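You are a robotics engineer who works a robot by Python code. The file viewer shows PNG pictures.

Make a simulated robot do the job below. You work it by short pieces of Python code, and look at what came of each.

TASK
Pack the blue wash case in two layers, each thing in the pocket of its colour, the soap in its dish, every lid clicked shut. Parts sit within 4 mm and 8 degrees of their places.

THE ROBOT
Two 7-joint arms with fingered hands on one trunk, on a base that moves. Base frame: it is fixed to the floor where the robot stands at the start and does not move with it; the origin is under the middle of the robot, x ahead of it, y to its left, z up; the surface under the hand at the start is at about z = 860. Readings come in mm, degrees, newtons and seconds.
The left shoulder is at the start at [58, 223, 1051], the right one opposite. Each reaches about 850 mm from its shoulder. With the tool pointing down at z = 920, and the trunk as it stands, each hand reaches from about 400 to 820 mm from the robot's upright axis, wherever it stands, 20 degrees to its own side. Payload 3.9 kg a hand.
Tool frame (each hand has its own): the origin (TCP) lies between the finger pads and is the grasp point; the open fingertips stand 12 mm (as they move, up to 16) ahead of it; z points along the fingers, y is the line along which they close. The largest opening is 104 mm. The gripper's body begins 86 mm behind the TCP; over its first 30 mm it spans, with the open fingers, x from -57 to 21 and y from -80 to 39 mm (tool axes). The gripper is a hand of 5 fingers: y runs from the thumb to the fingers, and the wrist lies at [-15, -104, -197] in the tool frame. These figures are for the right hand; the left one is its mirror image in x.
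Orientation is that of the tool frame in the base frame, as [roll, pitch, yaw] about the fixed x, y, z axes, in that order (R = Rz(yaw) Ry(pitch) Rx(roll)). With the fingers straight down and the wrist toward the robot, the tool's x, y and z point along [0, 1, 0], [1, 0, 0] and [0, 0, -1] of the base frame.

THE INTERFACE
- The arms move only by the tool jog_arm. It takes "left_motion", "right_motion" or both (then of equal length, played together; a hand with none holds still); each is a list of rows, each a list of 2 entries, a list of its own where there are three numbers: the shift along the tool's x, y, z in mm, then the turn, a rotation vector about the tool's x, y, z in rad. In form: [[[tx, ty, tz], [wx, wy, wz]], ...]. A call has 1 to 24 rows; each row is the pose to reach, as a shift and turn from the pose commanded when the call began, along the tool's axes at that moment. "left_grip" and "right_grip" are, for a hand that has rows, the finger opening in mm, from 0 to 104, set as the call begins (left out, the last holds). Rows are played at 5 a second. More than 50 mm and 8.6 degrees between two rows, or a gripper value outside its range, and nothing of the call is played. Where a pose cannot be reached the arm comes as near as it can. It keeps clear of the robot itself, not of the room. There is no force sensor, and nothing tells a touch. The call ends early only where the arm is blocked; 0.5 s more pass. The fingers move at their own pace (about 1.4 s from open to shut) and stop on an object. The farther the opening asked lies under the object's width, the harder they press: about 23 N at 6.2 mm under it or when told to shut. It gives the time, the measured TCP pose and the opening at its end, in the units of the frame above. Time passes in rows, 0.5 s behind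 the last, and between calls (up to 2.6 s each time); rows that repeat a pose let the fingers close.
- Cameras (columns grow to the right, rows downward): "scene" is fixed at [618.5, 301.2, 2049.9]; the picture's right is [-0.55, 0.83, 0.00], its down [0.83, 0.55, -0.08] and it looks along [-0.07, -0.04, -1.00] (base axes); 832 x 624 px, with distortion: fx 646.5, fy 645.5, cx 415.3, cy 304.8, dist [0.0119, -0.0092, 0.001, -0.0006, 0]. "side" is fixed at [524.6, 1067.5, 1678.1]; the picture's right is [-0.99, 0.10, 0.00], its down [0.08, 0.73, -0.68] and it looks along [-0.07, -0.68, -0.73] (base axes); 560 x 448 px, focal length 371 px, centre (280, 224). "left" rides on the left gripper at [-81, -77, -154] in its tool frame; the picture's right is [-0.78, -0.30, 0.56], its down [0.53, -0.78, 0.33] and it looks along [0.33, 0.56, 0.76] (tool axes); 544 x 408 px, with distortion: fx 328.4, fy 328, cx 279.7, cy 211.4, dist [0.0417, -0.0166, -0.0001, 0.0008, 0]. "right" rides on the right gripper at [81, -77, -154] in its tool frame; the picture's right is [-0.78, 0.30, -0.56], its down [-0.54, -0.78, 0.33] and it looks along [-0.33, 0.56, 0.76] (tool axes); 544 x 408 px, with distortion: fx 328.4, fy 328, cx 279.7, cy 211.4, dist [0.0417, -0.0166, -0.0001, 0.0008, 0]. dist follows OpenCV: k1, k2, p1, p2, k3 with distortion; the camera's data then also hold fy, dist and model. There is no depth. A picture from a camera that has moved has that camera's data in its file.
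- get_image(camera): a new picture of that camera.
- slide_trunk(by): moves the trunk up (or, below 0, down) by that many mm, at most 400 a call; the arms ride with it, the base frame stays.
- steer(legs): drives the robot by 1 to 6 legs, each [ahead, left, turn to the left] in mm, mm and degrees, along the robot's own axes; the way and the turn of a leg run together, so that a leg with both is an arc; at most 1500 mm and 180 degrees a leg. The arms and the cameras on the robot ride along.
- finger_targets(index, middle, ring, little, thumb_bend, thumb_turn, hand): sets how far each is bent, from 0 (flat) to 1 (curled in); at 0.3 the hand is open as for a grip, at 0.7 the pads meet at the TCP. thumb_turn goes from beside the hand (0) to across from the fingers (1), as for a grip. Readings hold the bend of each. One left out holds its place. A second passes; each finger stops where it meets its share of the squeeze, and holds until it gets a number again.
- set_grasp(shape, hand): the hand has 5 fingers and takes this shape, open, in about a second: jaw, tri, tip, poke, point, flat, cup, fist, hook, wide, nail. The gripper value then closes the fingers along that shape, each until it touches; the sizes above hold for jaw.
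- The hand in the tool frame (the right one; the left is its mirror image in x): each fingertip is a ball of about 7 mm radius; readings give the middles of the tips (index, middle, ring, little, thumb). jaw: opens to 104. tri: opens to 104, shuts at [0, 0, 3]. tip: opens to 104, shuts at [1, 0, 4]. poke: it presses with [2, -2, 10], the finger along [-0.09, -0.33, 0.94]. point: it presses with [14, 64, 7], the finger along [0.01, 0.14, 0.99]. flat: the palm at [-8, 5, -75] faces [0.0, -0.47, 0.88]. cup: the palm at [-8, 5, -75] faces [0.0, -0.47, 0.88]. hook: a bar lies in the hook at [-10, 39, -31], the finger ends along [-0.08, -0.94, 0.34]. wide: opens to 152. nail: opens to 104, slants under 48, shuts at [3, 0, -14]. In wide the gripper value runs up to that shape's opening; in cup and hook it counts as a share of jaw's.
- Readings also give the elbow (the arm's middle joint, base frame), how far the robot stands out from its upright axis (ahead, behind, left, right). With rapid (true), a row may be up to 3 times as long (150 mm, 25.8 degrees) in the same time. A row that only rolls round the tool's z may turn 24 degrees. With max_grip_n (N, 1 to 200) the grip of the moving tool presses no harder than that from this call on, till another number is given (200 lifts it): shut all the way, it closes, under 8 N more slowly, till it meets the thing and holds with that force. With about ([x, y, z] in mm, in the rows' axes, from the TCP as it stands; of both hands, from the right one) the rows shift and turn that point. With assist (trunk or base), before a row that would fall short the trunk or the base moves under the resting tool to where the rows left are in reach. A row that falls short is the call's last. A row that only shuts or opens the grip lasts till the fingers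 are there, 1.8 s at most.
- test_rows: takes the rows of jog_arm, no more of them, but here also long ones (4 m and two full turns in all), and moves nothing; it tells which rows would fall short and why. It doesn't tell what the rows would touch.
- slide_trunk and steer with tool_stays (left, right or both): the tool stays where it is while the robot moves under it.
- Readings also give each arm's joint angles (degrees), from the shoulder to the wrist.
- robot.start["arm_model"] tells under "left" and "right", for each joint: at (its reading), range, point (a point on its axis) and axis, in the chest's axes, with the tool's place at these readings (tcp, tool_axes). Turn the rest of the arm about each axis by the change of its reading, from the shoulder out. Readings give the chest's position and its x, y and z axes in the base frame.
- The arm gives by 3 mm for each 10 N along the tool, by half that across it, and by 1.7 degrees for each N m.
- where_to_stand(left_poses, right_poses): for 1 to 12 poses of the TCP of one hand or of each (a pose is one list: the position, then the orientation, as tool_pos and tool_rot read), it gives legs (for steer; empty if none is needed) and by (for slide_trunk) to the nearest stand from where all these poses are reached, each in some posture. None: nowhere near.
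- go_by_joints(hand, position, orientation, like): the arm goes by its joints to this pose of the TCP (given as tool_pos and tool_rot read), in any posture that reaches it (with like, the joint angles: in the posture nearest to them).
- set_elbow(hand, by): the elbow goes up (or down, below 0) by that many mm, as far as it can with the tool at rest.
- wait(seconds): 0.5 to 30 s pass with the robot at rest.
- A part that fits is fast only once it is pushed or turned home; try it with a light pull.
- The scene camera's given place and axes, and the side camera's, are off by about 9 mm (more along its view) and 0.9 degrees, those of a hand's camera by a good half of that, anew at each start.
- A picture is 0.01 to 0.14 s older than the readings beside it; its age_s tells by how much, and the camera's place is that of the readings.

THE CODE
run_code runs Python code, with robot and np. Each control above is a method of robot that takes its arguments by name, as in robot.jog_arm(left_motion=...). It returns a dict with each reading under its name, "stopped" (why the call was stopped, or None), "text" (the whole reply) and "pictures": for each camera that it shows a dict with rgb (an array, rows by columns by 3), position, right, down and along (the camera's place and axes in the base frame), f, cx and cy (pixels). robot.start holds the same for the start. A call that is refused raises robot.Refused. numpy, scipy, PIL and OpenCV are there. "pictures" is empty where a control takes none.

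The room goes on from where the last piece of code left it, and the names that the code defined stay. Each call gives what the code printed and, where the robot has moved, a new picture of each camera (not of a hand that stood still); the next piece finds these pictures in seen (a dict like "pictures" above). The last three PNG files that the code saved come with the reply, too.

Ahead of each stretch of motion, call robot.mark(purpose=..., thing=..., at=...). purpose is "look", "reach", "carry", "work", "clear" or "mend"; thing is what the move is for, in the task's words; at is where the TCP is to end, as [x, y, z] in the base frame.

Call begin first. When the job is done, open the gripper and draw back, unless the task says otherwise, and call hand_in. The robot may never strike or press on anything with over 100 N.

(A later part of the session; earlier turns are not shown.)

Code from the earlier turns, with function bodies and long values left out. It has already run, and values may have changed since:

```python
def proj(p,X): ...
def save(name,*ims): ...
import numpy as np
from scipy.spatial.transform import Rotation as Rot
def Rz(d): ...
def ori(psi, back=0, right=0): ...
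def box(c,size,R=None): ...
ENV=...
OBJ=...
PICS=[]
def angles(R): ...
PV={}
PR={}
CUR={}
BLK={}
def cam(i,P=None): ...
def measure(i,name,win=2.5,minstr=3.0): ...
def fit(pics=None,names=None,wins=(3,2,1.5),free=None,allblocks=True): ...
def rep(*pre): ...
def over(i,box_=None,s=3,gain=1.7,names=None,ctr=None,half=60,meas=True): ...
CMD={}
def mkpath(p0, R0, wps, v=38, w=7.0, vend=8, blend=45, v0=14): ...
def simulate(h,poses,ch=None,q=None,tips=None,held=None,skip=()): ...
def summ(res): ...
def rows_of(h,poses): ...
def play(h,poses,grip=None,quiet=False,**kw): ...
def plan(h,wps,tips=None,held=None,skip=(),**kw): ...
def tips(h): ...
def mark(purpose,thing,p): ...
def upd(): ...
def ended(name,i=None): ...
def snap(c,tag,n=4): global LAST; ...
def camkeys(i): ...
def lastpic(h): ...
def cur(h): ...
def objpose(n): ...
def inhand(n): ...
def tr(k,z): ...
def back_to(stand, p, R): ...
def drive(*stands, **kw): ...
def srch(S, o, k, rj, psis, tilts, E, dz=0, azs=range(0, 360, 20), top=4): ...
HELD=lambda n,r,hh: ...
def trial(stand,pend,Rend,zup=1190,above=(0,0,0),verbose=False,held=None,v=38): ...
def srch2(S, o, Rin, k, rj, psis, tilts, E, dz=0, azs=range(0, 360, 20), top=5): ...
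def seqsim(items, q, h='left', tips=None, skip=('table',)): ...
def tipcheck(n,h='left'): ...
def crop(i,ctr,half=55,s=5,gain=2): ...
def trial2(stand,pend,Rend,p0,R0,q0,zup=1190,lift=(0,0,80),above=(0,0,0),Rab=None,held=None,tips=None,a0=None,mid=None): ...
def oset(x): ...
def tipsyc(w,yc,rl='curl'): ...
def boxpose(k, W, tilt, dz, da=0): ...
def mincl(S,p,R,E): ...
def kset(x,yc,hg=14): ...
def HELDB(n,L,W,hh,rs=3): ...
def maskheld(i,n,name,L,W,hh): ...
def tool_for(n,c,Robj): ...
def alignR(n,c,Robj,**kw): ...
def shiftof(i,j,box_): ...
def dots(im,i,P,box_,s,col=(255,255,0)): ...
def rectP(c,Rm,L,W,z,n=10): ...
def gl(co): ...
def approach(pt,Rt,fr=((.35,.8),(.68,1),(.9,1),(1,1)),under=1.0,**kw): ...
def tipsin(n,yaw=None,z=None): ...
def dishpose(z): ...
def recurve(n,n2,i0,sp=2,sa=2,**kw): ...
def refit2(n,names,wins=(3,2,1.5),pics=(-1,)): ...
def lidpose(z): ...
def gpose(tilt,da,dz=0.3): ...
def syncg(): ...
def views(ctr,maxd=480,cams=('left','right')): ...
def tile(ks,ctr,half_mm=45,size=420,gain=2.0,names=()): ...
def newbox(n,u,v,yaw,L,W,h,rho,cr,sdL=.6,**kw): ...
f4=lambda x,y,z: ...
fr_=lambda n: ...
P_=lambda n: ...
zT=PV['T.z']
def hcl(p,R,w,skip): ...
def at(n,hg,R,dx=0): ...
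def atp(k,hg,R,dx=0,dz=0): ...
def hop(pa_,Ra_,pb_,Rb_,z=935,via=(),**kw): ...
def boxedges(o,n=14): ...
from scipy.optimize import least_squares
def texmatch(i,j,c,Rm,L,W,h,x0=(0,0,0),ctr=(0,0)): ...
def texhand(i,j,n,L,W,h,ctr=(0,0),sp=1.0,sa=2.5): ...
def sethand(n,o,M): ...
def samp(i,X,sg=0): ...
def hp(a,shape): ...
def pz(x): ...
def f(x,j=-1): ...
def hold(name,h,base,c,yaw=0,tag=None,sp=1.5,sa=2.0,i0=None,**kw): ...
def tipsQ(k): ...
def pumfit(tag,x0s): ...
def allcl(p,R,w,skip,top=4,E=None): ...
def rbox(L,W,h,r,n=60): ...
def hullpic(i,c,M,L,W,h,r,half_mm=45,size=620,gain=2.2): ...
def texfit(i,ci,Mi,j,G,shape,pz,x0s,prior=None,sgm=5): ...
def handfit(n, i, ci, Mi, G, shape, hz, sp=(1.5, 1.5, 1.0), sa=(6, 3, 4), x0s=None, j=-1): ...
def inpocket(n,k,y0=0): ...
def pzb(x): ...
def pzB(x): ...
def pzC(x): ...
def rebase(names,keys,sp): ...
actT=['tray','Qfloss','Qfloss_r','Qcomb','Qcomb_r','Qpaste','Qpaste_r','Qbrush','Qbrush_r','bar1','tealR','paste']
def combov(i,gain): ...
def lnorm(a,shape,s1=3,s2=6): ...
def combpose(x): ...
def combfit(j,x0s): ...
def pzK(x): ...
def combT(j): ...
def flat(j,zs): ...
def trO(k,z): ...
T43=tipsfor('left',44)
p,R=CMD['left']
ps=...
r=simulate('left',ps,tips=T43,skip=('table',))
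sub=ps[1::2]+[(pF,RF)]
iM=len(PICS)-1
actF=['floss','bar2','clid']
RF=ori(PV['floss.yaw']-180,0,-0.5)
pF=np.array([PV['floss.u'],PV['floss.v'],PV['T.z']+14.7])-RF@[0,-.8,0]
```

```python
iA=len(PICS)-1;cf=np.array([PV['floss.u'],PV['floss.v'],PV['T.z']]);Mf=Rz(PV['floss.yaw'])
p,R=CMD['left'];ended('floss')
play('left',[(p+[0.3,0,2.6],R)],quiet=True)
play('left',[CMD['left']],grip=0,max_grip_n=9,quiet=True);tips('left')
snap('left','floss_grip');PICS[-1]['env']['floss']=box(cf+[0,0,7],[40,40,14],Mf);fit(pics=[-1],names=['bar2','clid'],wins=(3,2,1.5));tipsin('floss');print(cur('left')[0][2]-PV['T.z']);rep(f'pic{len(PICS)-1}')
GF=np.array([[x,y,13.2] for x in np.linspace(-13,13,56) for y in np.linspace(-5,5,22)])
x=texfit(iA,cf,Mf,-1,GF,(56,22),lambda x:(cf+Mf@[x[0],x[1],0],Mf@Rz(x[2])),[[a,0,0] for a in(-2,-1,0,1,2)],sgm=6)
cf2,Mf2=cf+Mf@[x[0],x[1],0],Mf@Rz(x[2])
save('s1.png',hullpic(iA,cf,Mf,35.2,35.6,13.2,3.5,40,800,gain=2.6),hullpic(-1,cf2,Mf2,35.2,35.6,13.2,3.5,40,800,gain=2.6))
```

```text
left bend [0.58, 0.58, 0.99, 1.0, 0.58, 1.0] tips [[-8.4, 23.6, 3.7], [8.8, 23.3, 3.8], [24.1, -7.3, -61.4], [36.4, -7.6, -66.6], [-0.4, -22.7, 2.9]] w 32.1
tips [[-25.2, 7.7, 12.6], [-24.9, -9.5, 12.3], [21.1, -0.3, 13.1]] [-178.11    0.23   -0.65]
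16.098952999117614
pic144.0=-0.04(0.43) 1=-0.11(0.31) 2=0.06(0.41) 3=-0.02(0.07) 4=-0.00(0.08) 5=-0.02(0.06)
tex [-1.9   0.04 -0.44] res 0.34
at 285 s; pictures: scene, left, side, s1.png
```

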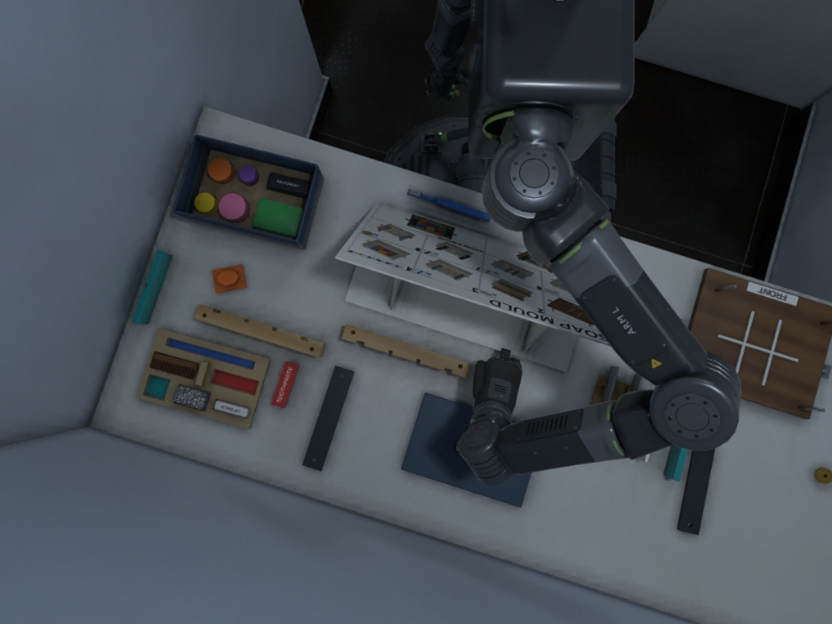

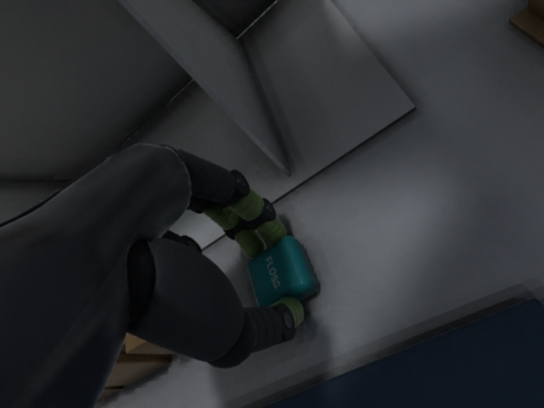

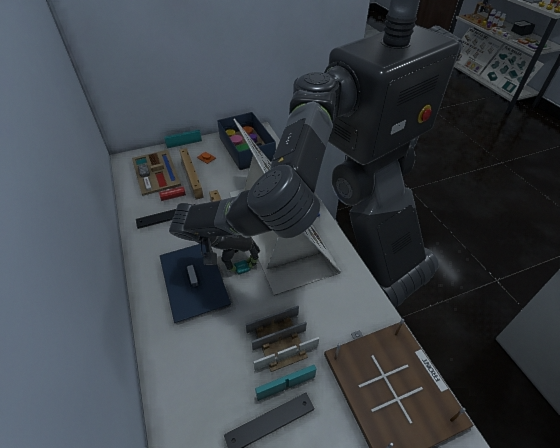

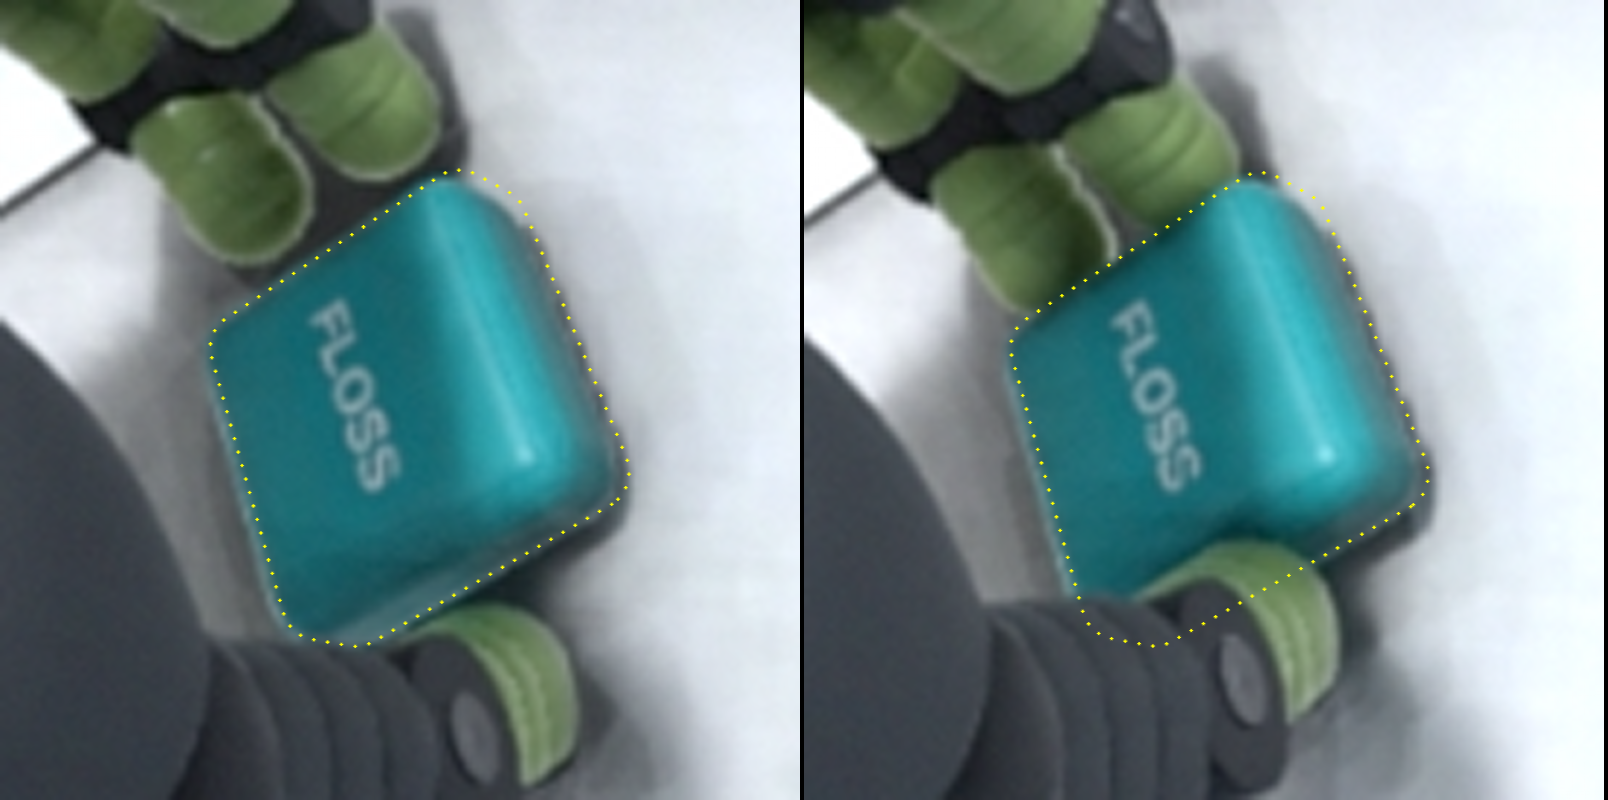

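```python
hold('floss','left',CUR['floss'],cf2,yaw=PV['floss.yaw']+x[2]);OBJ.pop('floss',None);iG=len(PICS)-1
RoF=Rz(PV['tr.yaw']+90);pt,Rt=tool_for('flossH',tr('floss',zT+7),RoF);print(pt,angles(Rt))
mark('carry','floss',pt)
p,R=CMD['left'];play('left',[(p+[0,0,z],R) for z in(3,9,18)])
snap('left','floss_up');tips('left');PICS[-1]['env']['floss']=box(cf+[0,0,25],[40,40,16],Mf);fit(pics=[-1],names=['bar2','clid'],wins=(3,2,1.5))
handfit('flossH',iA,cf,Mf,GF,(56,22),11.5,sp=(1.5,1,1),sa=(3,6,3));tipcheck('flossH')
c,M=objpose('flossH');print(c-cf,Rot.from_matrix(Mf.T@M).as_rotvec(degrees=True),shiftof(iG,-1,(258,252,290,290)))
save('s1.png',hullpic(iG,cf2,Mf2,35.2,35.6,13.2,3.5,40,800,gain=2.6),hullpic(-1,c,M,35.2,35.6,13.2,3.5,40,800,gain=2.6))
```

```text
[ 859.14 -295.14  883.28] [-88.07   0.23  -0.65]
left p [669.9 285.8 893.6] ang [-178.2    0.1   -0.8] w 31.1 q [  88  134 -124  111  108  -81 -134] elb [ 615.  461. 1259.] clr (78.6, 'board', 4)
   lag [-0.74  1.65  2.63] [ 0.18 -0.18 -0.26]
left bend [0.57, 0.58, 1.0, 1.0, 0.58, 1.0] tips [[-10.1, 23.0, 3.6], [8.7, 23.3, 4.4], [24.8, -5.0, -64.6], [37.0, -6.4, -69.9], [-0.4, -22.7, 2.9]] w 31.1
tex [ 0.25  0.41  0.17 -0.82 -0.68  0.07] res 0.26
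[(np.float64(24.61), [-23.0, 8.7, 12.9]), (np.float64(25.27), [-23.2, -10.1, 11.7]), (np.float64(22.77), [22.8, -0.6, 12.7])]
[-1.9   0.93 17.72] [-0.77 -0.67 -0.37] (array([ 0.5 , -0.11], dtype=float32), 0.88)
at 286 s; pictures: scene, left, side, s1.png
```

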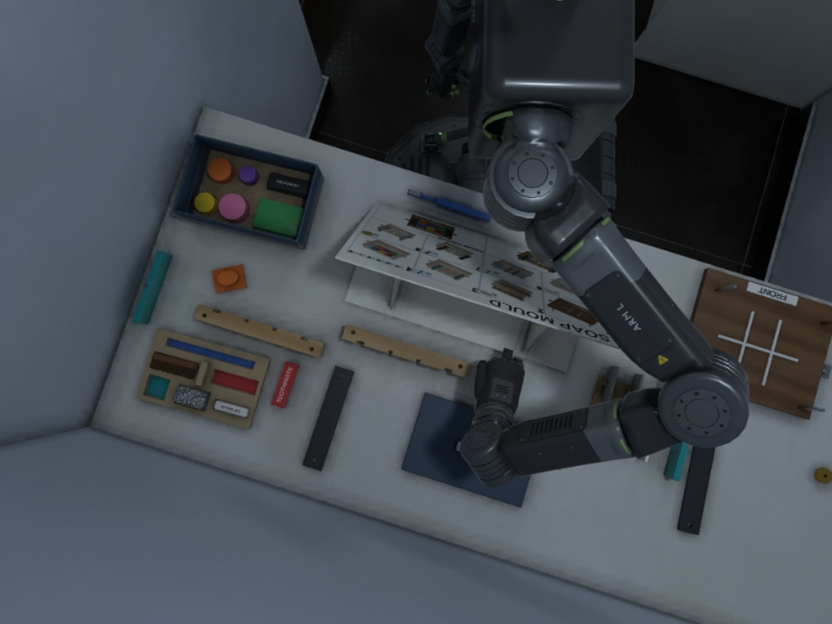

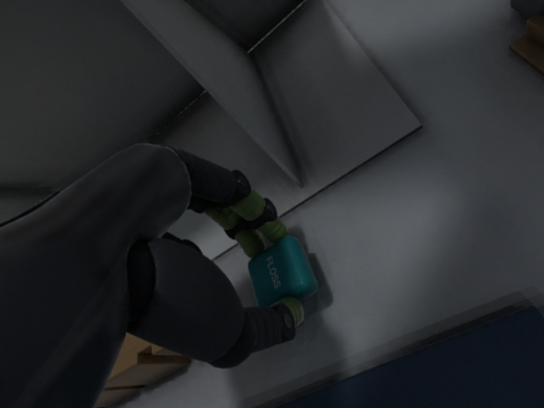

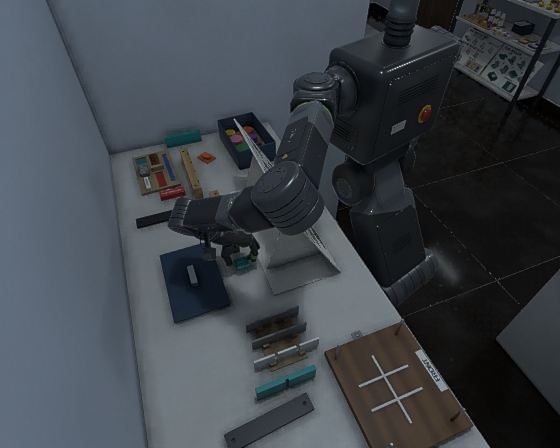

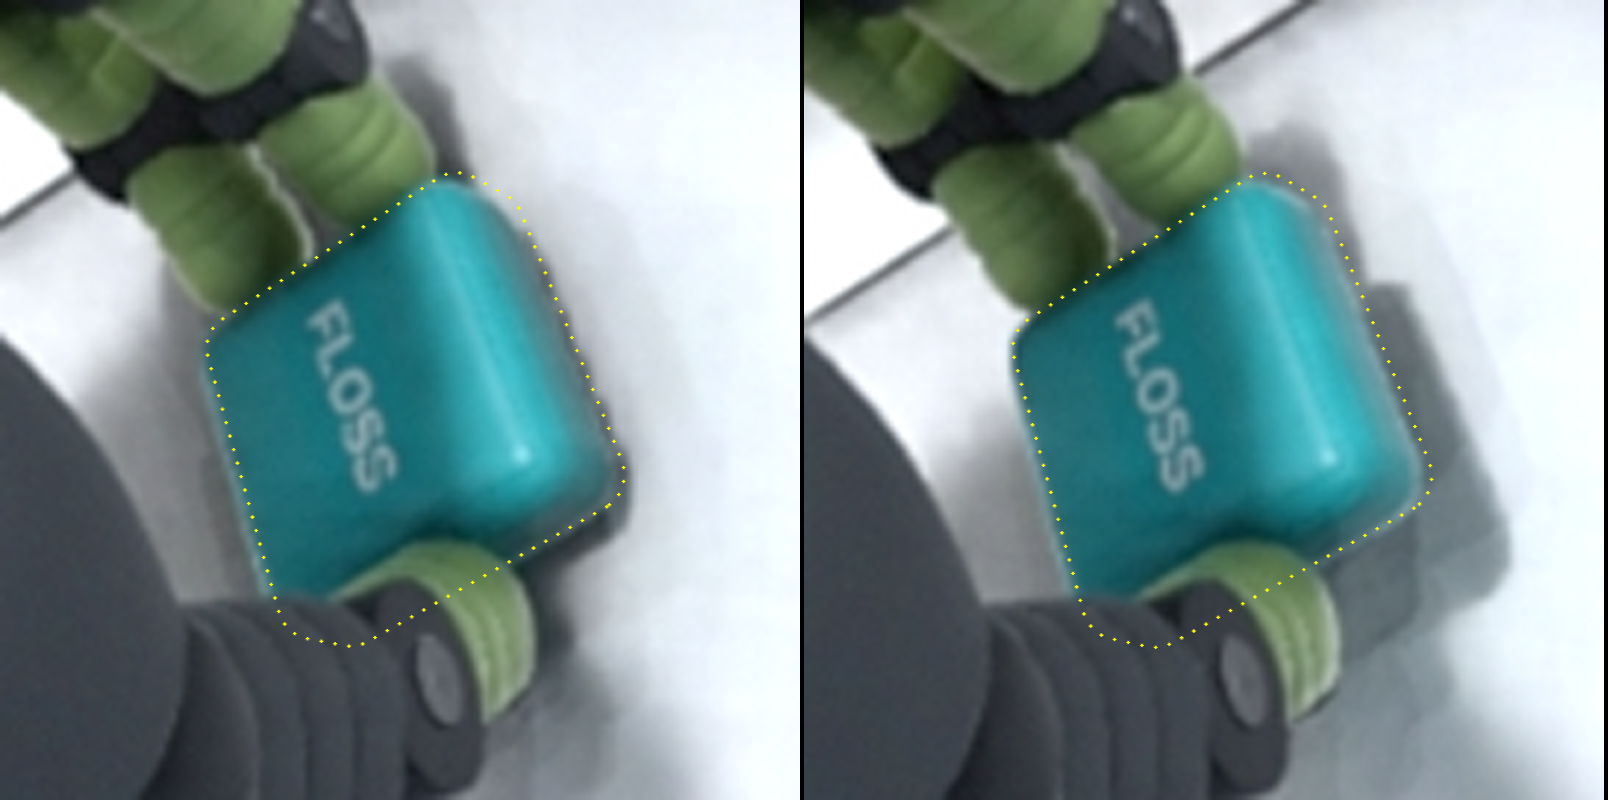

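```python
o,M=inhand('flossH');sethand('flossH',o+[0.65,0,0],M)
HB=HELDB('flossH',35,35,14)
pt,Rt=tool_for('flossH',tr('floss',zT+7),RoF);print(pt,angles(Rt),allcl(pt,Rt,32,('tray',),3),allcl(pt,Rt,40,('tray',),2))
p,R=CMD['left']
ps=plan('left',[(p+[14,-6,52],R),(np.array([800,-60,940.]),Rt),(np.r_[pt[:2]+[-6,25],935],Rt),(pt+[0,0,34],Rt),(pt+[0,0,15],Rt)],held=HB,skip=('table',),blend=30,v0=12,v=42)
r=simulate('left',ps,held=HB,skip=('table',))
for (p_,R_),x_ in zip(ps,r): print(p_.round(),angles(R_).round(),x_['arm'][:2],x_['hand'],x_['held'],round(x_['m']),x_['q'].round())
print(robot.test_rows(left_motion=rows_of('left',ps[1::2]+[(pt,Rt)]))['text'])
```

```text
[ 858.98 -295.35  883.1 ] [-88.15   0.91  -1.48] [(2.8, 'pumiceT', 44), (17.3, 'combT', 8), (38.6, 'wallR', 13)] [(0.5, 'pumiceT', 44), (18.2, 'combT', 8)]
rows 24 ikerr 0.0 margin 13 arm (34.1, 'wallB', 22) hand (12.9, 'pumiceT', 23) held (12.3, 'tray', 23) other 336 qend [  75   51 -100   40  130  -37  -44]
[674. 283. 902.] [-178.    0.   -1.] (79.9, 'board') (33.6, 'board_g11', 4) (42.1, 'bar2', 0) 13 [  87.  134. -122.  111.  109.  -83. -134.]
[680. 280. 926.] [-178.    0.   -1.] (85.6, 'board') (42.8, 'bar2', 17) (39.5, 'bar2', 0) 13 [  86.  134. -117.  112.  111.  -86. -133.]
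[689. 264. 943.] [-174.    0.   -1.] (86.1, 'board') (38.2, 'bar2', 17) (32.8, 'bar2', 0) 13 [  86.  134. -113.  111.  114.  -87. -129.]
[698. 239. 943.] [-167.    0.   -1.] (81.0, 'board') (26.8, 'bar2', 17) (23.8, 'bar2', 0) 16 [  87.  131. -113.  110.  117.  -85. -122.]
[707. 213. 942.] [-161.    1.   -1.] (77.0, 'board') (27.9, 'bar2', 8) (23.8, 'bar2', 4) 18 [  89.  129. -113.  109.  119.  -81. -115.]
[716. 187. 942.] [-154.    1.   -1.] (74.1, 'board') (30.1, 'bar2', 8) (27.9, 'bar2', 4) 20 [  90.  127. -114.  107.  121.  -78. -109.]
[724. 162. 942.] [-147.    1.   -1.] (72.4, 'board') (34.3, 'bar2', 8) (33.4, 'bar2', 4) 22 [  92.  125. -114.  106.  122.  -74. -102.]
[733. 136. 942.] [-140.    1.   -1.] (71.7, 'board') (40.2, 'bar2', 8) (40.1, 'bar2', 4) 24 [  93.  123. -114.  106.  123.  -69.  -96.]
[742. 110. 941.] [-133.    1.   -1.] (71.0, 'board') (47.4, 'bar2', 8) (47.5, 'bar2', 4) 27 [  94.  120. -115.  105.  123.  -64.  -89.]
[751.  85. 941.] [-127.    1.   -1.] (70.6, 'board') (55.7, 'bar2', 8) (55.6, 'bar2', 4) 29 [  94.  118. -115.  105.  123.  -59.  -81.]
[759.  59. 941.] [-120.    1.   -1.] (71.1, 'board') (60.7, 'blk1', 17) (56.3, 'blk1', 0) 32 [  94.  115. -115.  105.  122.  -53.  -74.]
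[768.  33. 941.] [-113.    1.   -1.] (72.5, 'board') (56.5, 'bar1', 7) (55.3, 'blk1', 4) 32 [  93.  112. -115.  104.  120.  -47.  -65.]
[777.   7. 941.] [-106.    1.   -1.] (74.6, 'board') (46.3, 'bar1', 8) (47.7, 'bar1', 4) 32 [  92.  109. -115.  104.  118.  -41.  -56.]
[786. -18. 940.] [-99.   1.  -1.] (77.0, 'board') (50.9, 'bar1', 8) (46.5, 'bar1', 4) 33 [  90.  106. -114.  103.  113.  -36.  -44.]
[795. -44. 940.] [-92.   1.  -1.] (79.2, 'board') (50.5, 'paste', 17) (46.1, 'paste', 0) 35 [  88.  102. -112.  103.  106.  -32.  -31.]
[804. -76. 940.] [-88.   1.  -1.] (80.1, 'board') (50.5, 'paste', 17) (45.0, 'paste', 22) 36 [  87.   97. -111.  100.  101.  -30.  -21.]
[ 814. -115.  939.] [-88.   1.  -1.] (79.5, 'board') (48.9, 'paste', 45) (45.0, 'paste', 24) 36 [  87.   90. -111.   93.  103.  -30.  -20.]
[ 824. -154.  938.] [-88.   1.  -1.] (71.4, 'wallB') (49.3, 'balmT', 17) (43.3, 'balmT', 24) 36 [  87.   83. -111.   86.  107.  -30.  -21.]
[ 834. -194.  937.] [-88.   1.  -1.] (60.8, 'wallB') (35.4, 'trayh', 17) (31.0, 'trayh', 2) 37 [  86.   75. -110.   77.  112.  -31.  -24.]
[ 844. -234.  936.] [-88.   1.  -1.] (50.1, 'wallB') (34.7, 'trayh', 45) (28.9, 'trayh', 22) 39 [  84.   68. -108.   67.  118.  -33.  -29.]
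[ 853. -272.  932.] [-88.   1.  -1.] (39.7, 'wallB') (37.8, 'trayh', 45) (35.0, 'pumiceT', 26) 41 [  81.   59. -105.   54.  123.  -36.  -35.]
[ 858. -292.  918.] [-88.   1.  -1.] (34.8, 'wallB') (28.4, 'pumiceT', 45) (28.8, 'pumiceT', 28) 37 [  78.   54. -102.   45.  127.  -38.  -40.]
[ 859. -295.  906.] [-88.   1.  -1.] (34.1, 'wallB') (18.8, 'pumiceT', 45) (20.1, 'tray', 0) 35 [  76.   52. -101.   41.  129.  -38.  -43.]
[ 859. -295.  898.] [-88.   1.  -1.] (34.1, 'wallB') (12.9, 'pumiceT', 45) (12.3, 'tray', 0) 34 [  75.   51. -100.   40.  130.  -37.  -44.]
every row is in reach
left fingertips at the last pose, as now bent (base frame): [[906.0, -71.0, 881.0], [922.0, -66.0, 881.0], [931.0, -32.0, 949.0], [942.0, -28.0, 954.0], [900.0, -24.0, 882.0]]
at 286 s; pictures: scene, side
```

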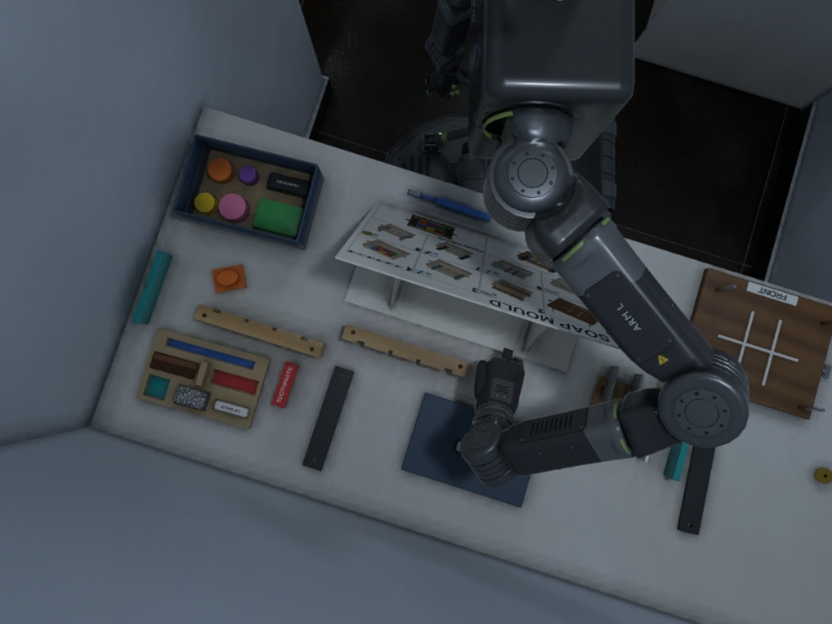

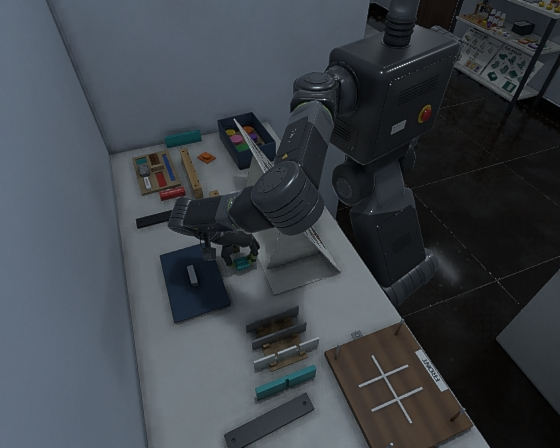

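```python
play('left',ps)
snap('left','floss_over');tips('left')
measure(-1,'tray',3);maskheld(-1,'flossH','flossHeld',37,37,15)
actT=['tray','Qfloss','Qfloss_r','Qpaste','Qpaste_r','Qbrush','Qbrush_r','tealR','case']
fit(pics=[-1],names=actT,wins=(3,2,1.5));rep('tr','Qfloss',f'pic{len(PICS)-1}')
print(shiftof(-2,-1,(260,254,286,290)))
o_keep=inhand('flossH')
cfT=cf+Mf@[0,-.65,0];GF2=GF+[0,.65,0]
handfit('flossH',iA,cfT,Mf,GF2,(56,22),11.5,sp=(1,1,.6),sa=(3,4,3));tipcheck('flossH')
inpocket('flossH','floss',90)
save('s1.png',over(-1,(150,110,450,408),3,gain=2.2),hullpic(-1,*objpose('flossH'),35,35,14,5,42,894,gain=2.2))
```

```text
left p [ 859.1 -294.4  899.9] ang [-88.2   1.   -1.4] w 31.6 q [ 74  53 -98  43 125 -37 -41] elb [ 728.   61. 1202.] clr (36.4, 'wallB', 36)
   lag [0.15 0.94 1.8 ] [-0.09 -0.08 -0.04]
left bend [0.57, 0.58, 1.0, 1.0, 0.58, 1.0] tips [[-10.1, 23.0, 3.6], [8.6, 23.3, 4.1], [25.2, -4.0, -64.9], [37.0, -6.4, -69.9], [-1.4, -22.5, 2.3]] w 31.6
tr.u=819.53(0.10) v=-222.39(0.11) yaw=1.46(0.03) h=9.67(0.04) L=128.56(0.05) W=208.48(0.09)
Qfloss.a=37.01(0.04) b=-73.94(0.04) L=38.96(0.06) W=38.80(0.06)
pic146.0=0.34(0.23) 1=-1.57(0.24) 2=0.12(0.27) 3=-0.14(0.06) 4=-0.02(0.06) 5=-0.07(0.04)
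(array([-0.05,  0.34], dtype=float32), 0.83)
tex [ 0.14 -0.06  0.03  0.1  -0.39  1.05] res 0.31
[(np.float64(24.99), [-23.0, 9.9, 13.1]), (np.float64(25.09), [-23.5, -8.8, 12.1]), (np.float64(22.46), [22.5, 0.6, 13.1])]
in tray frame [ 0.32 -0.47 24.08] [ 0.3 -0.   0.8]
  tips [[-9.2, -23.6, 37.0], [9.5, -23.9, 36.1], [-0.7, 21.9, 37.3]] [-88.34   1.04  -1.33]
at 292 s; pictures: scene, left, side, s1.png
```

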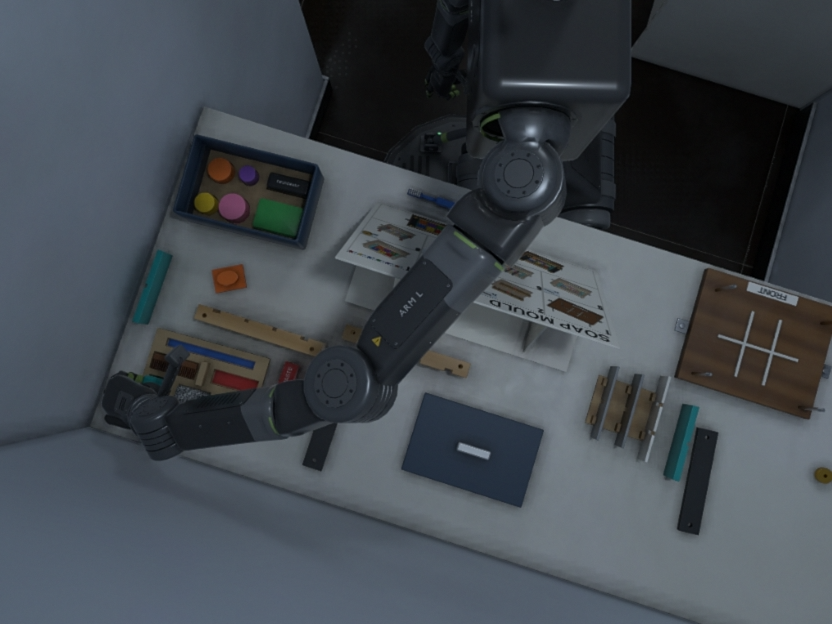

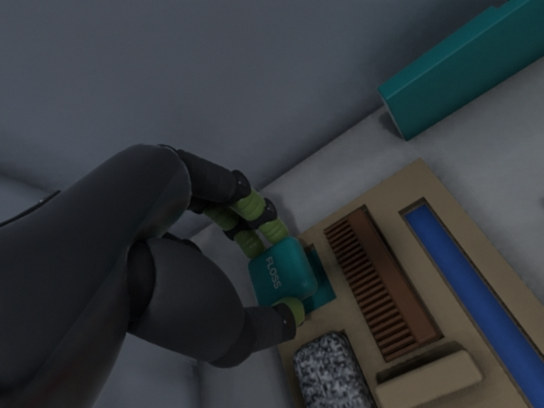

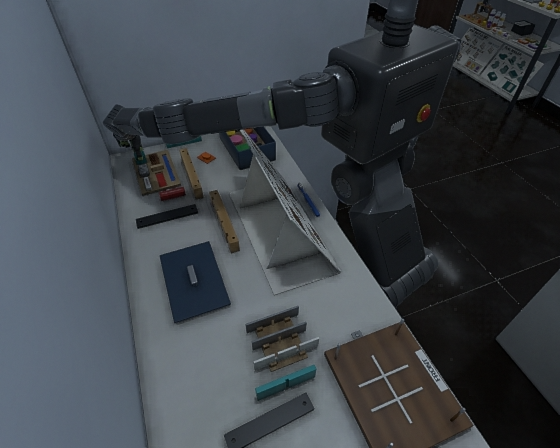

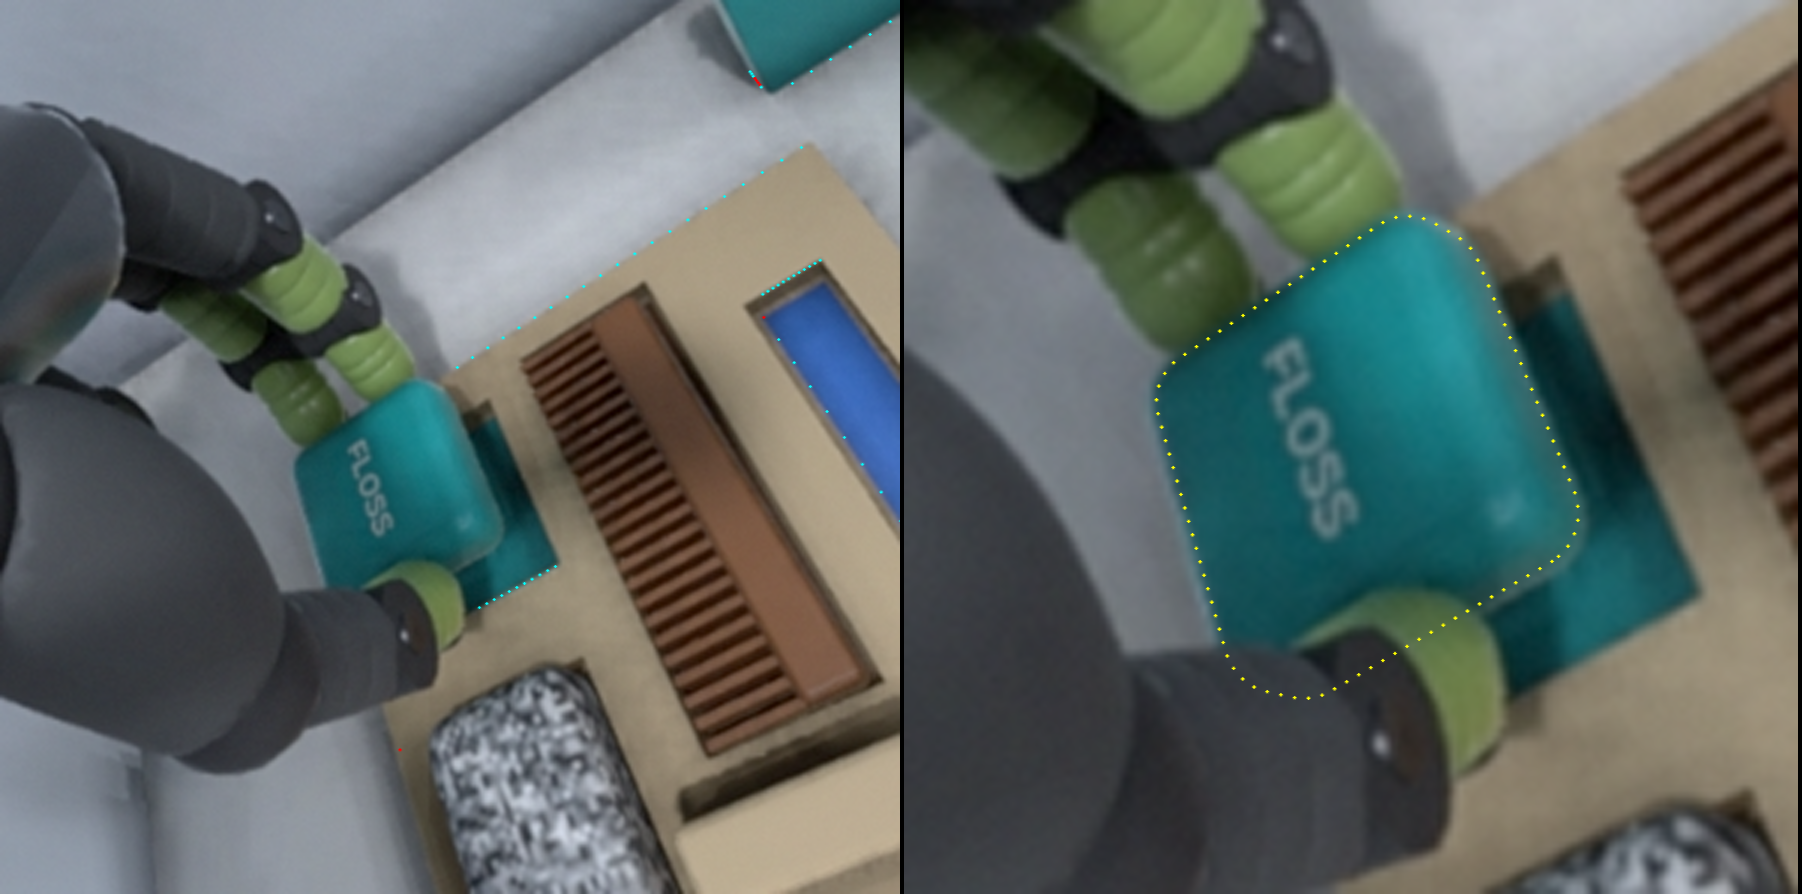

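```python
def rims(i,b_,s,gain=2.2,ks=('floss','comb','brush','pumice','paste','balm')):
    im=over(i,b_,s,gain=gain,names=[])
    for k in ks:im=dots(im,i,rectP(tr(k,PV['T.z']),Rz(PV['tr.yaw']),PV[f'Q{k}.L'],PV[f'Q{k}.W'],PV['tr.h'],14),b_,s,(255,255,0))
    return dots(im,i,rectP([PV['tr.u'],PV['tr.v'],PV['T.z']],Rz(PV['tr.yaw']),PV['tr.L'],PV['tr.W'],PV['tr.h'],30),b_,s,(255,0,255))
save('s1.png',rims(-1,(260,140,544,408),5))
print(PICS[-1]['env'].keys())
```

```text
dict_keys(['table', 'wallR', 'wallB', 'wallL', 'board', 'board_base', 'bar1', 'bar2', 'tealR', 'blk1', 'tile', 'rack', 'tealL', 'blk2', 'mould', 'pin1', 'pin2', 'board_g00', 'board_g01', 'board_g02', 'board_g03', 'board_g04', 'board_g05', 'board_g10', 'board_g11', 'board_g12', 'board_g13', 'board_g14', 'board_g15', 'case_far', 'case_near', 'case_right', 'case_left', 'case_ledgeR', 'case_ledgeL', 'case_insert', 'paste', 'tray', 'trayh', 'clid', 'clidh', 'brush', 'puC', 'yC', 'piC', 'oC', 'kC', 'gC', 'pumiceT', 'balmT', 'combT', 'flossHeld'])
at 292 s; pictures: s1.png
```

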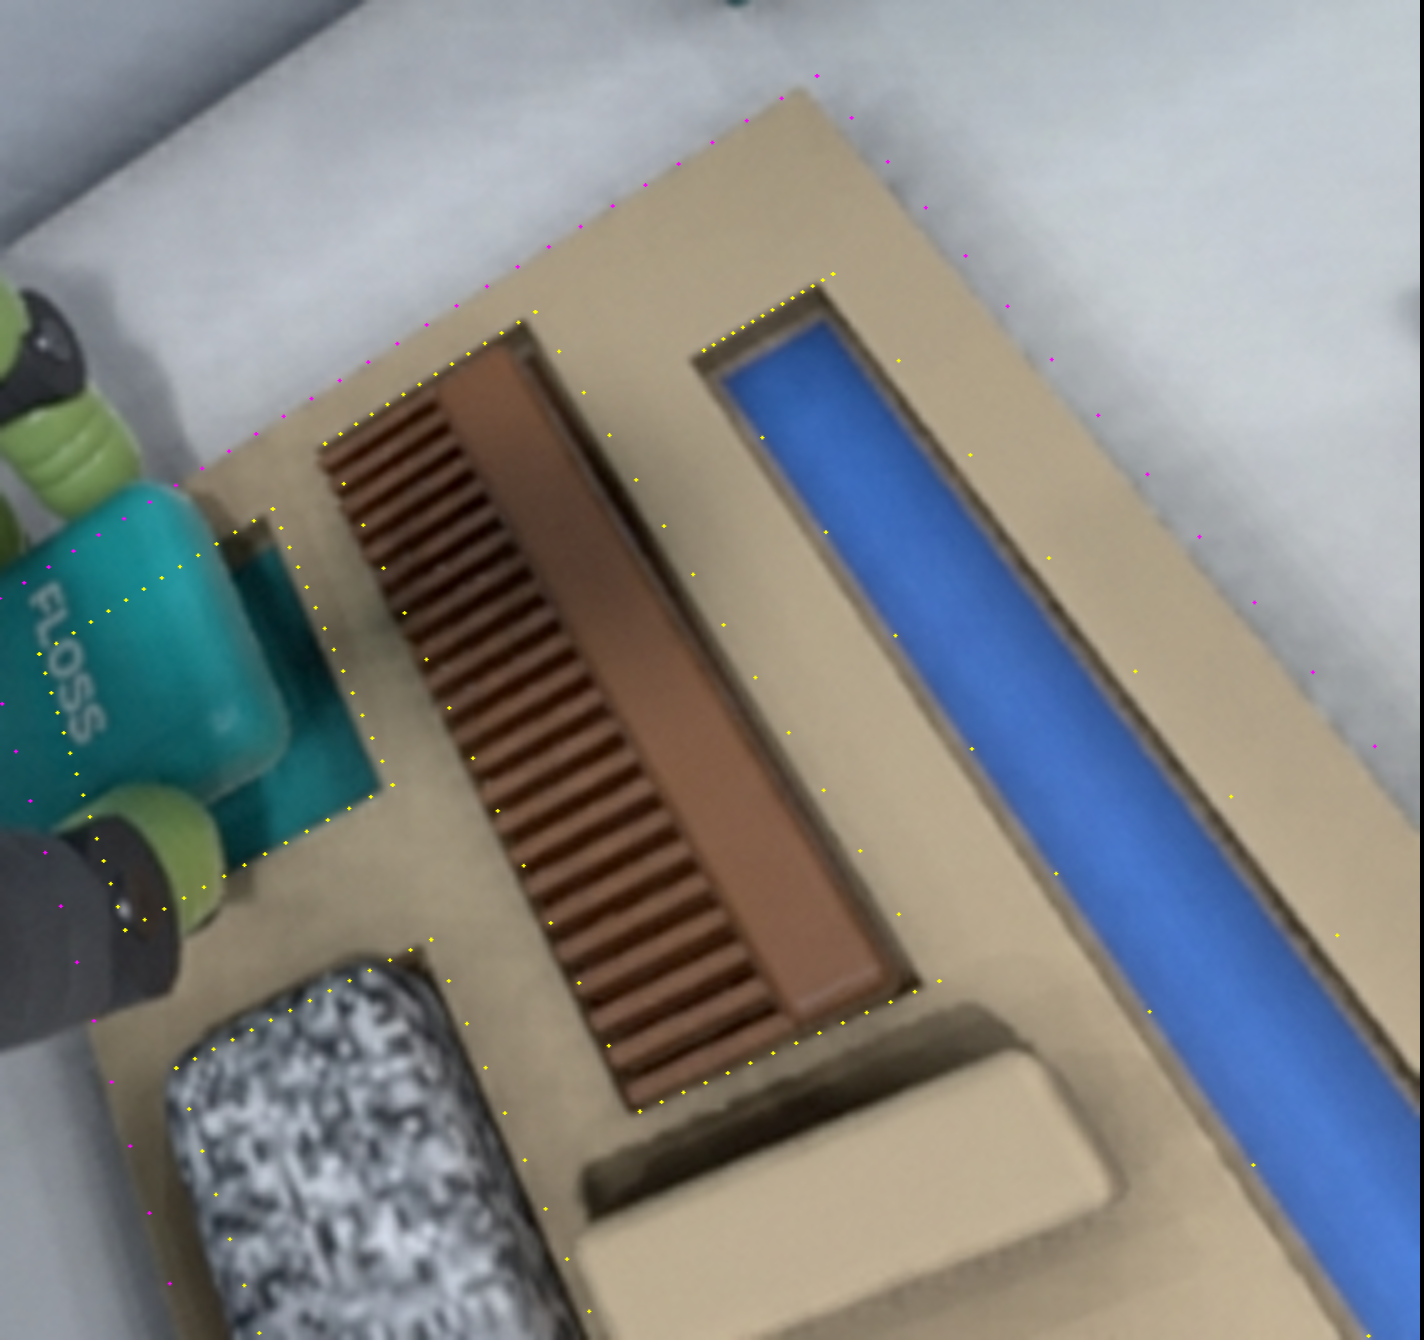

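```python
def trc(k,sa,sb,z=None):
    z=PV['T.z']+PV['tr.h'] if z is None else z
    if k=='tray':return np.array([PV['tr.u'],PV['tr.v'],z])+Rz(PV['tr.yaw'])@[sa*PV['tr.L']/2,sb*PV['tr.W']/2,0]
    return tr(k,z)+Rz(PV['tr.yaw'])@[sa*PV[f'Q{k}.L']/2,sb*PV[f'Q{k}.W']/2,0]
def ptfit(i,X,uv,st=1.0):
    i%=len(PICS);ks=camkeys(i)[6:]
    for b in [b for b in BLK if b[0]==i and 'H' not in b[1]]:BLK.pop(b)
    def f(x):
        for k,y in zip(ks,x):PV[k]=y
        return np.r_[(proj(cam(i),np.array(X))-uv).ravel()/.4,x[:3]/st,x[3:]/.1]
    r=least_squares(f,np.zeros(6));f(r.x);print(r.x.round(2),(r.fun[:-6]*.4).round(1))
    for k,y in zip(ks[:3],r.x):PR[k]=(y,.5)
uv=np.array([[802,86],[822,284],[690,358],[526,319],[924,987],[632,1115],[383,791],[266,514]])/5+[259.5,139.5]
ptfit(-1,[trc('tray',-1,-1),trc('brush',-1,-1),trc('brush',1,-1),trc('comb',-1,-1),trc('comb',-1,1),trc('comb',1,1),trc('floss',-1,1),trc('floss',-1,-1)],uv)
fit(pics=[-1],names=actT,wins=(1.5,1.2));rep('tr',f'pic{len(PICS)-1}');inpocket('flossH','floss',90)
save('s1.png',rims(-1,(260,140,544,408),4),over(-1,(260,140,544,408),3))
```

```text
[ 0.96 -2.54 -0.96 -0.12 -0.09 -0.09] [ 0.6 -0.1 -0.3 -0.2  0.6  0.1 -0.   0.1  0.1 -0.2 -0.8  0.1  0.1 -0.1 -0.1  0.2]
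tr.u=819.49(0.10) v=-222.45(0.11) yaw=1.46(0.03) h=9.66(0.04) L=128.55(0.05) W=208.49(0.09)
pic146.0=1.37(0.23) 1=-2.89(0.25) 2=-1.04(0.23) 3=-0.03(0.06) 4=-0.04(0.06) 5=-0.17(0.04)
in tray frame [-1.32 -0.15 24.82] [ 0.4 -0.1  0.8]
  tips [[-10.9, -23.3, 37.7], [7.8, -23.6, 36.8], [-2.3, 22.2, 38.1]] [-88.37   0.92  -1.25]
at 292 s; pictures: s1.png
```

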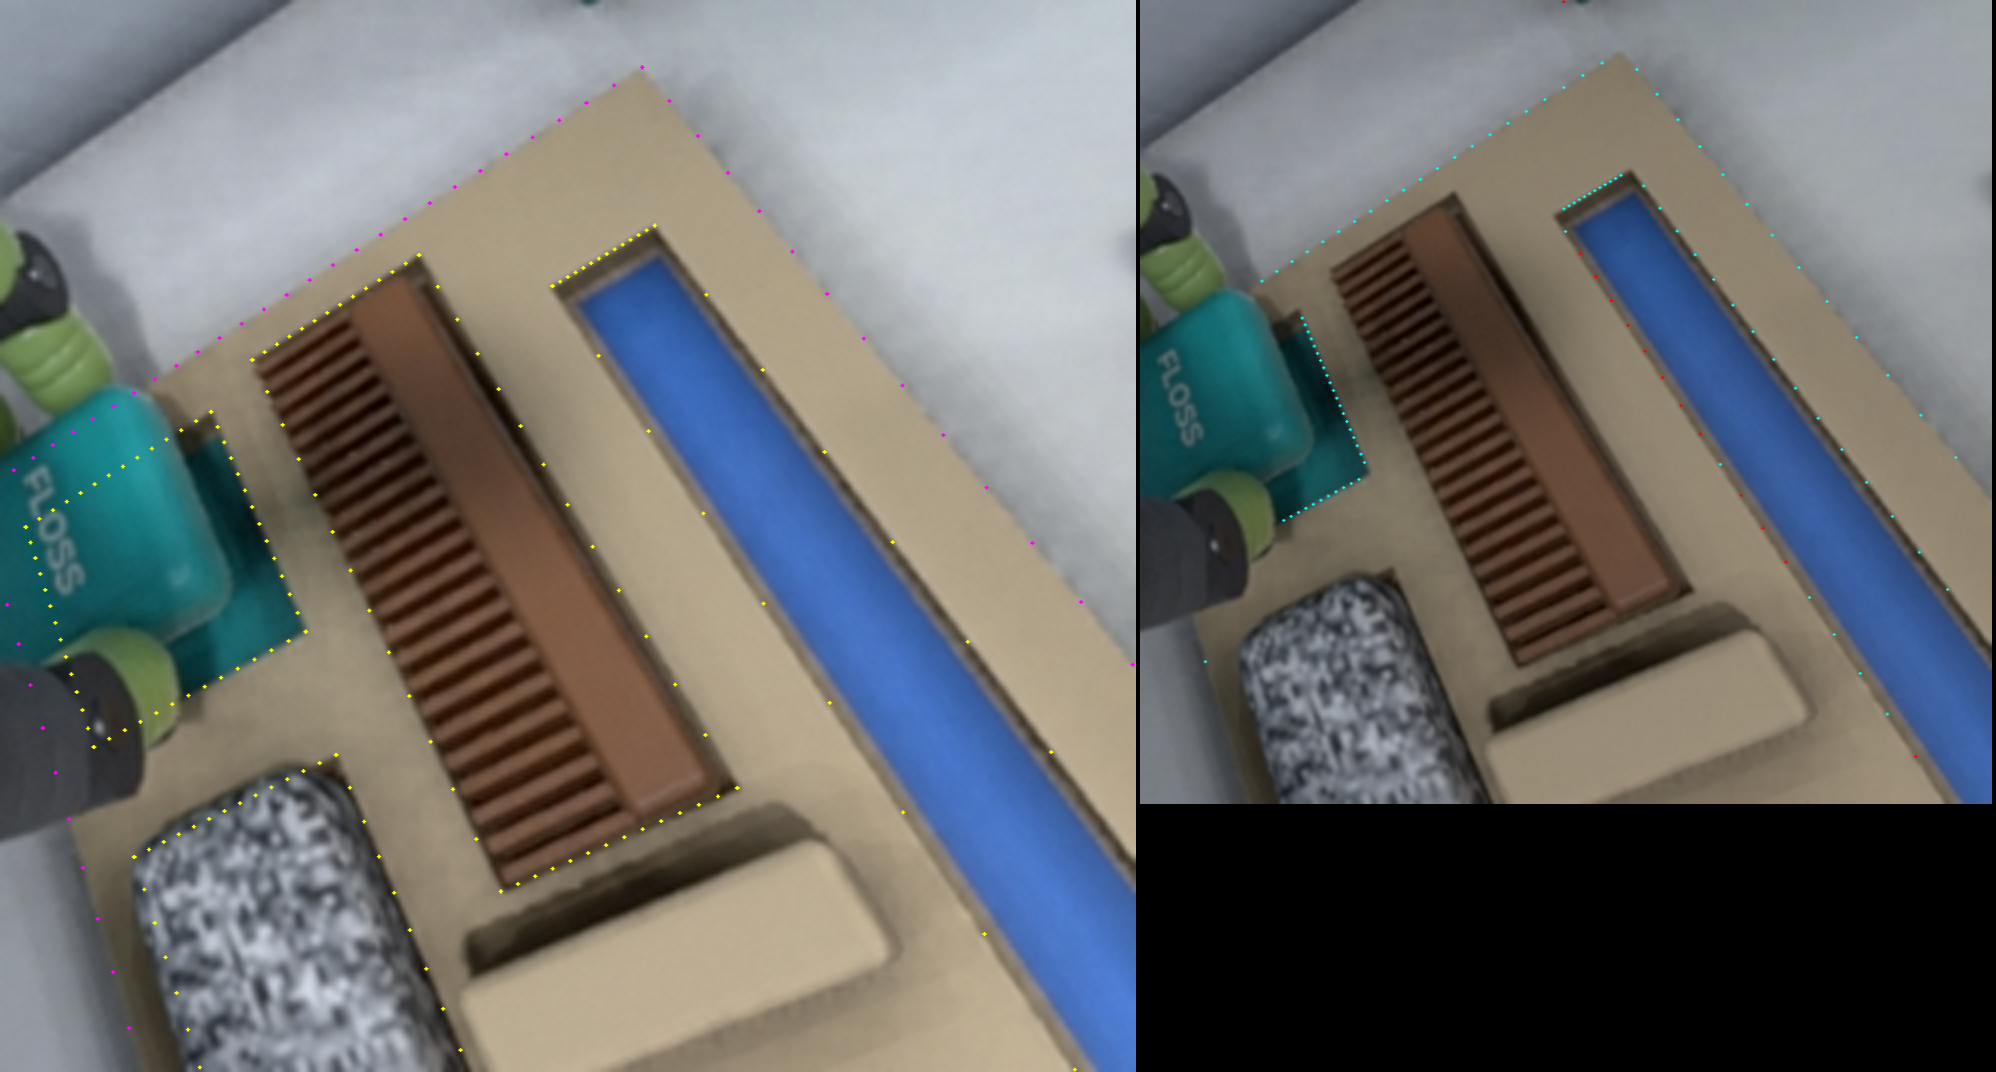

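```python
pt,Rt=tool_for('flossH',tr('floss',zT+7.3)+[0,-.3,0],RoF)
approach(pt,Rt,fr=((.3,.7),(.6,1),(.86,1),(1,1)),under=0.5)
def snapT(tag,held=None,names=None,wins=(2.5,1.5,1.2)):
    j=lastpic('left');snap('left',tag);i=len(PICS)-1;ks=camkeys(i)[6:]
    for k,k0 in zip(ks,camkeys(j)[6:]):PV[k]=PV[k0]
    for k in ks[:3]:PR[k]=(PV[k]*.7,.6)
    measure(-1,'tray',3)
    if held:maskheld(-1,*held)
    fit(pics=[-1],names=names or actT,wins=wins);rep(f'pic{i}')
snapT('floss_low',('flossH','flossHeld',37,37,15));tips('left')
handfit('flossH',iA,cfT,Mf,GF2,(56,22),11.5,sp=(1,1,.6),sa=(3,4,3));inpocket('flossH','floss',90);print(cur('left')[0][2]-PV['T.z'])
save('s1.png',rims(-1,(220,140,504,408),3.3),hullpic(-1,*objpose('flossH'),35,35,14,5,42,884,gain=2.2))
```

```text
d [  1.35  -0.02 -17.83] [-0.38  0.12 -0.84]
left p [ 861.4 -294.5  882. ] ang [-88.8   0.9  -1.4] w 32.7 q [ 71  51 -95  39 128 -38 -46] elb [ 724.   50. 1189.] clr (33.7, 'wallB', 36)
   lag [1.06 0.83 1.73] [ 0.39 -0.19  0.19]
pic147.0=1.42(0.24) 1=-1.91(0.23) 2=0.66(0.27) 3=-0.01(0.06) 4=-0.02(0.07) 5=-0.18(0.04)
left bend [0.58, 0.58, 1.0, 1.0, 0.58, 1.0] tips [[-9.7, 21.9, 4.7], [8.9, 22.8, 3.4], [25.2, -4.0, -64.9], [37.0, -6.4, -69.9], [0.1, -23.8, 3.0]] w 32.7
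tex [ 0.29 -0.58  0.12 -0.17  0.64 -1.18] res 0.36
in tray frame [ 0.96 -0.11  6.87] [-0.2 -0.2 -0.9]
  tips [[-9.0, -22.3, 18.5], [9.6, -23.3, 19.4], [1.1, 23.3, 19.3]] [-88.85   0.85  -1.32]
22.640824093229526
at 293 s; pictures: scene, left, side, s1.png
```

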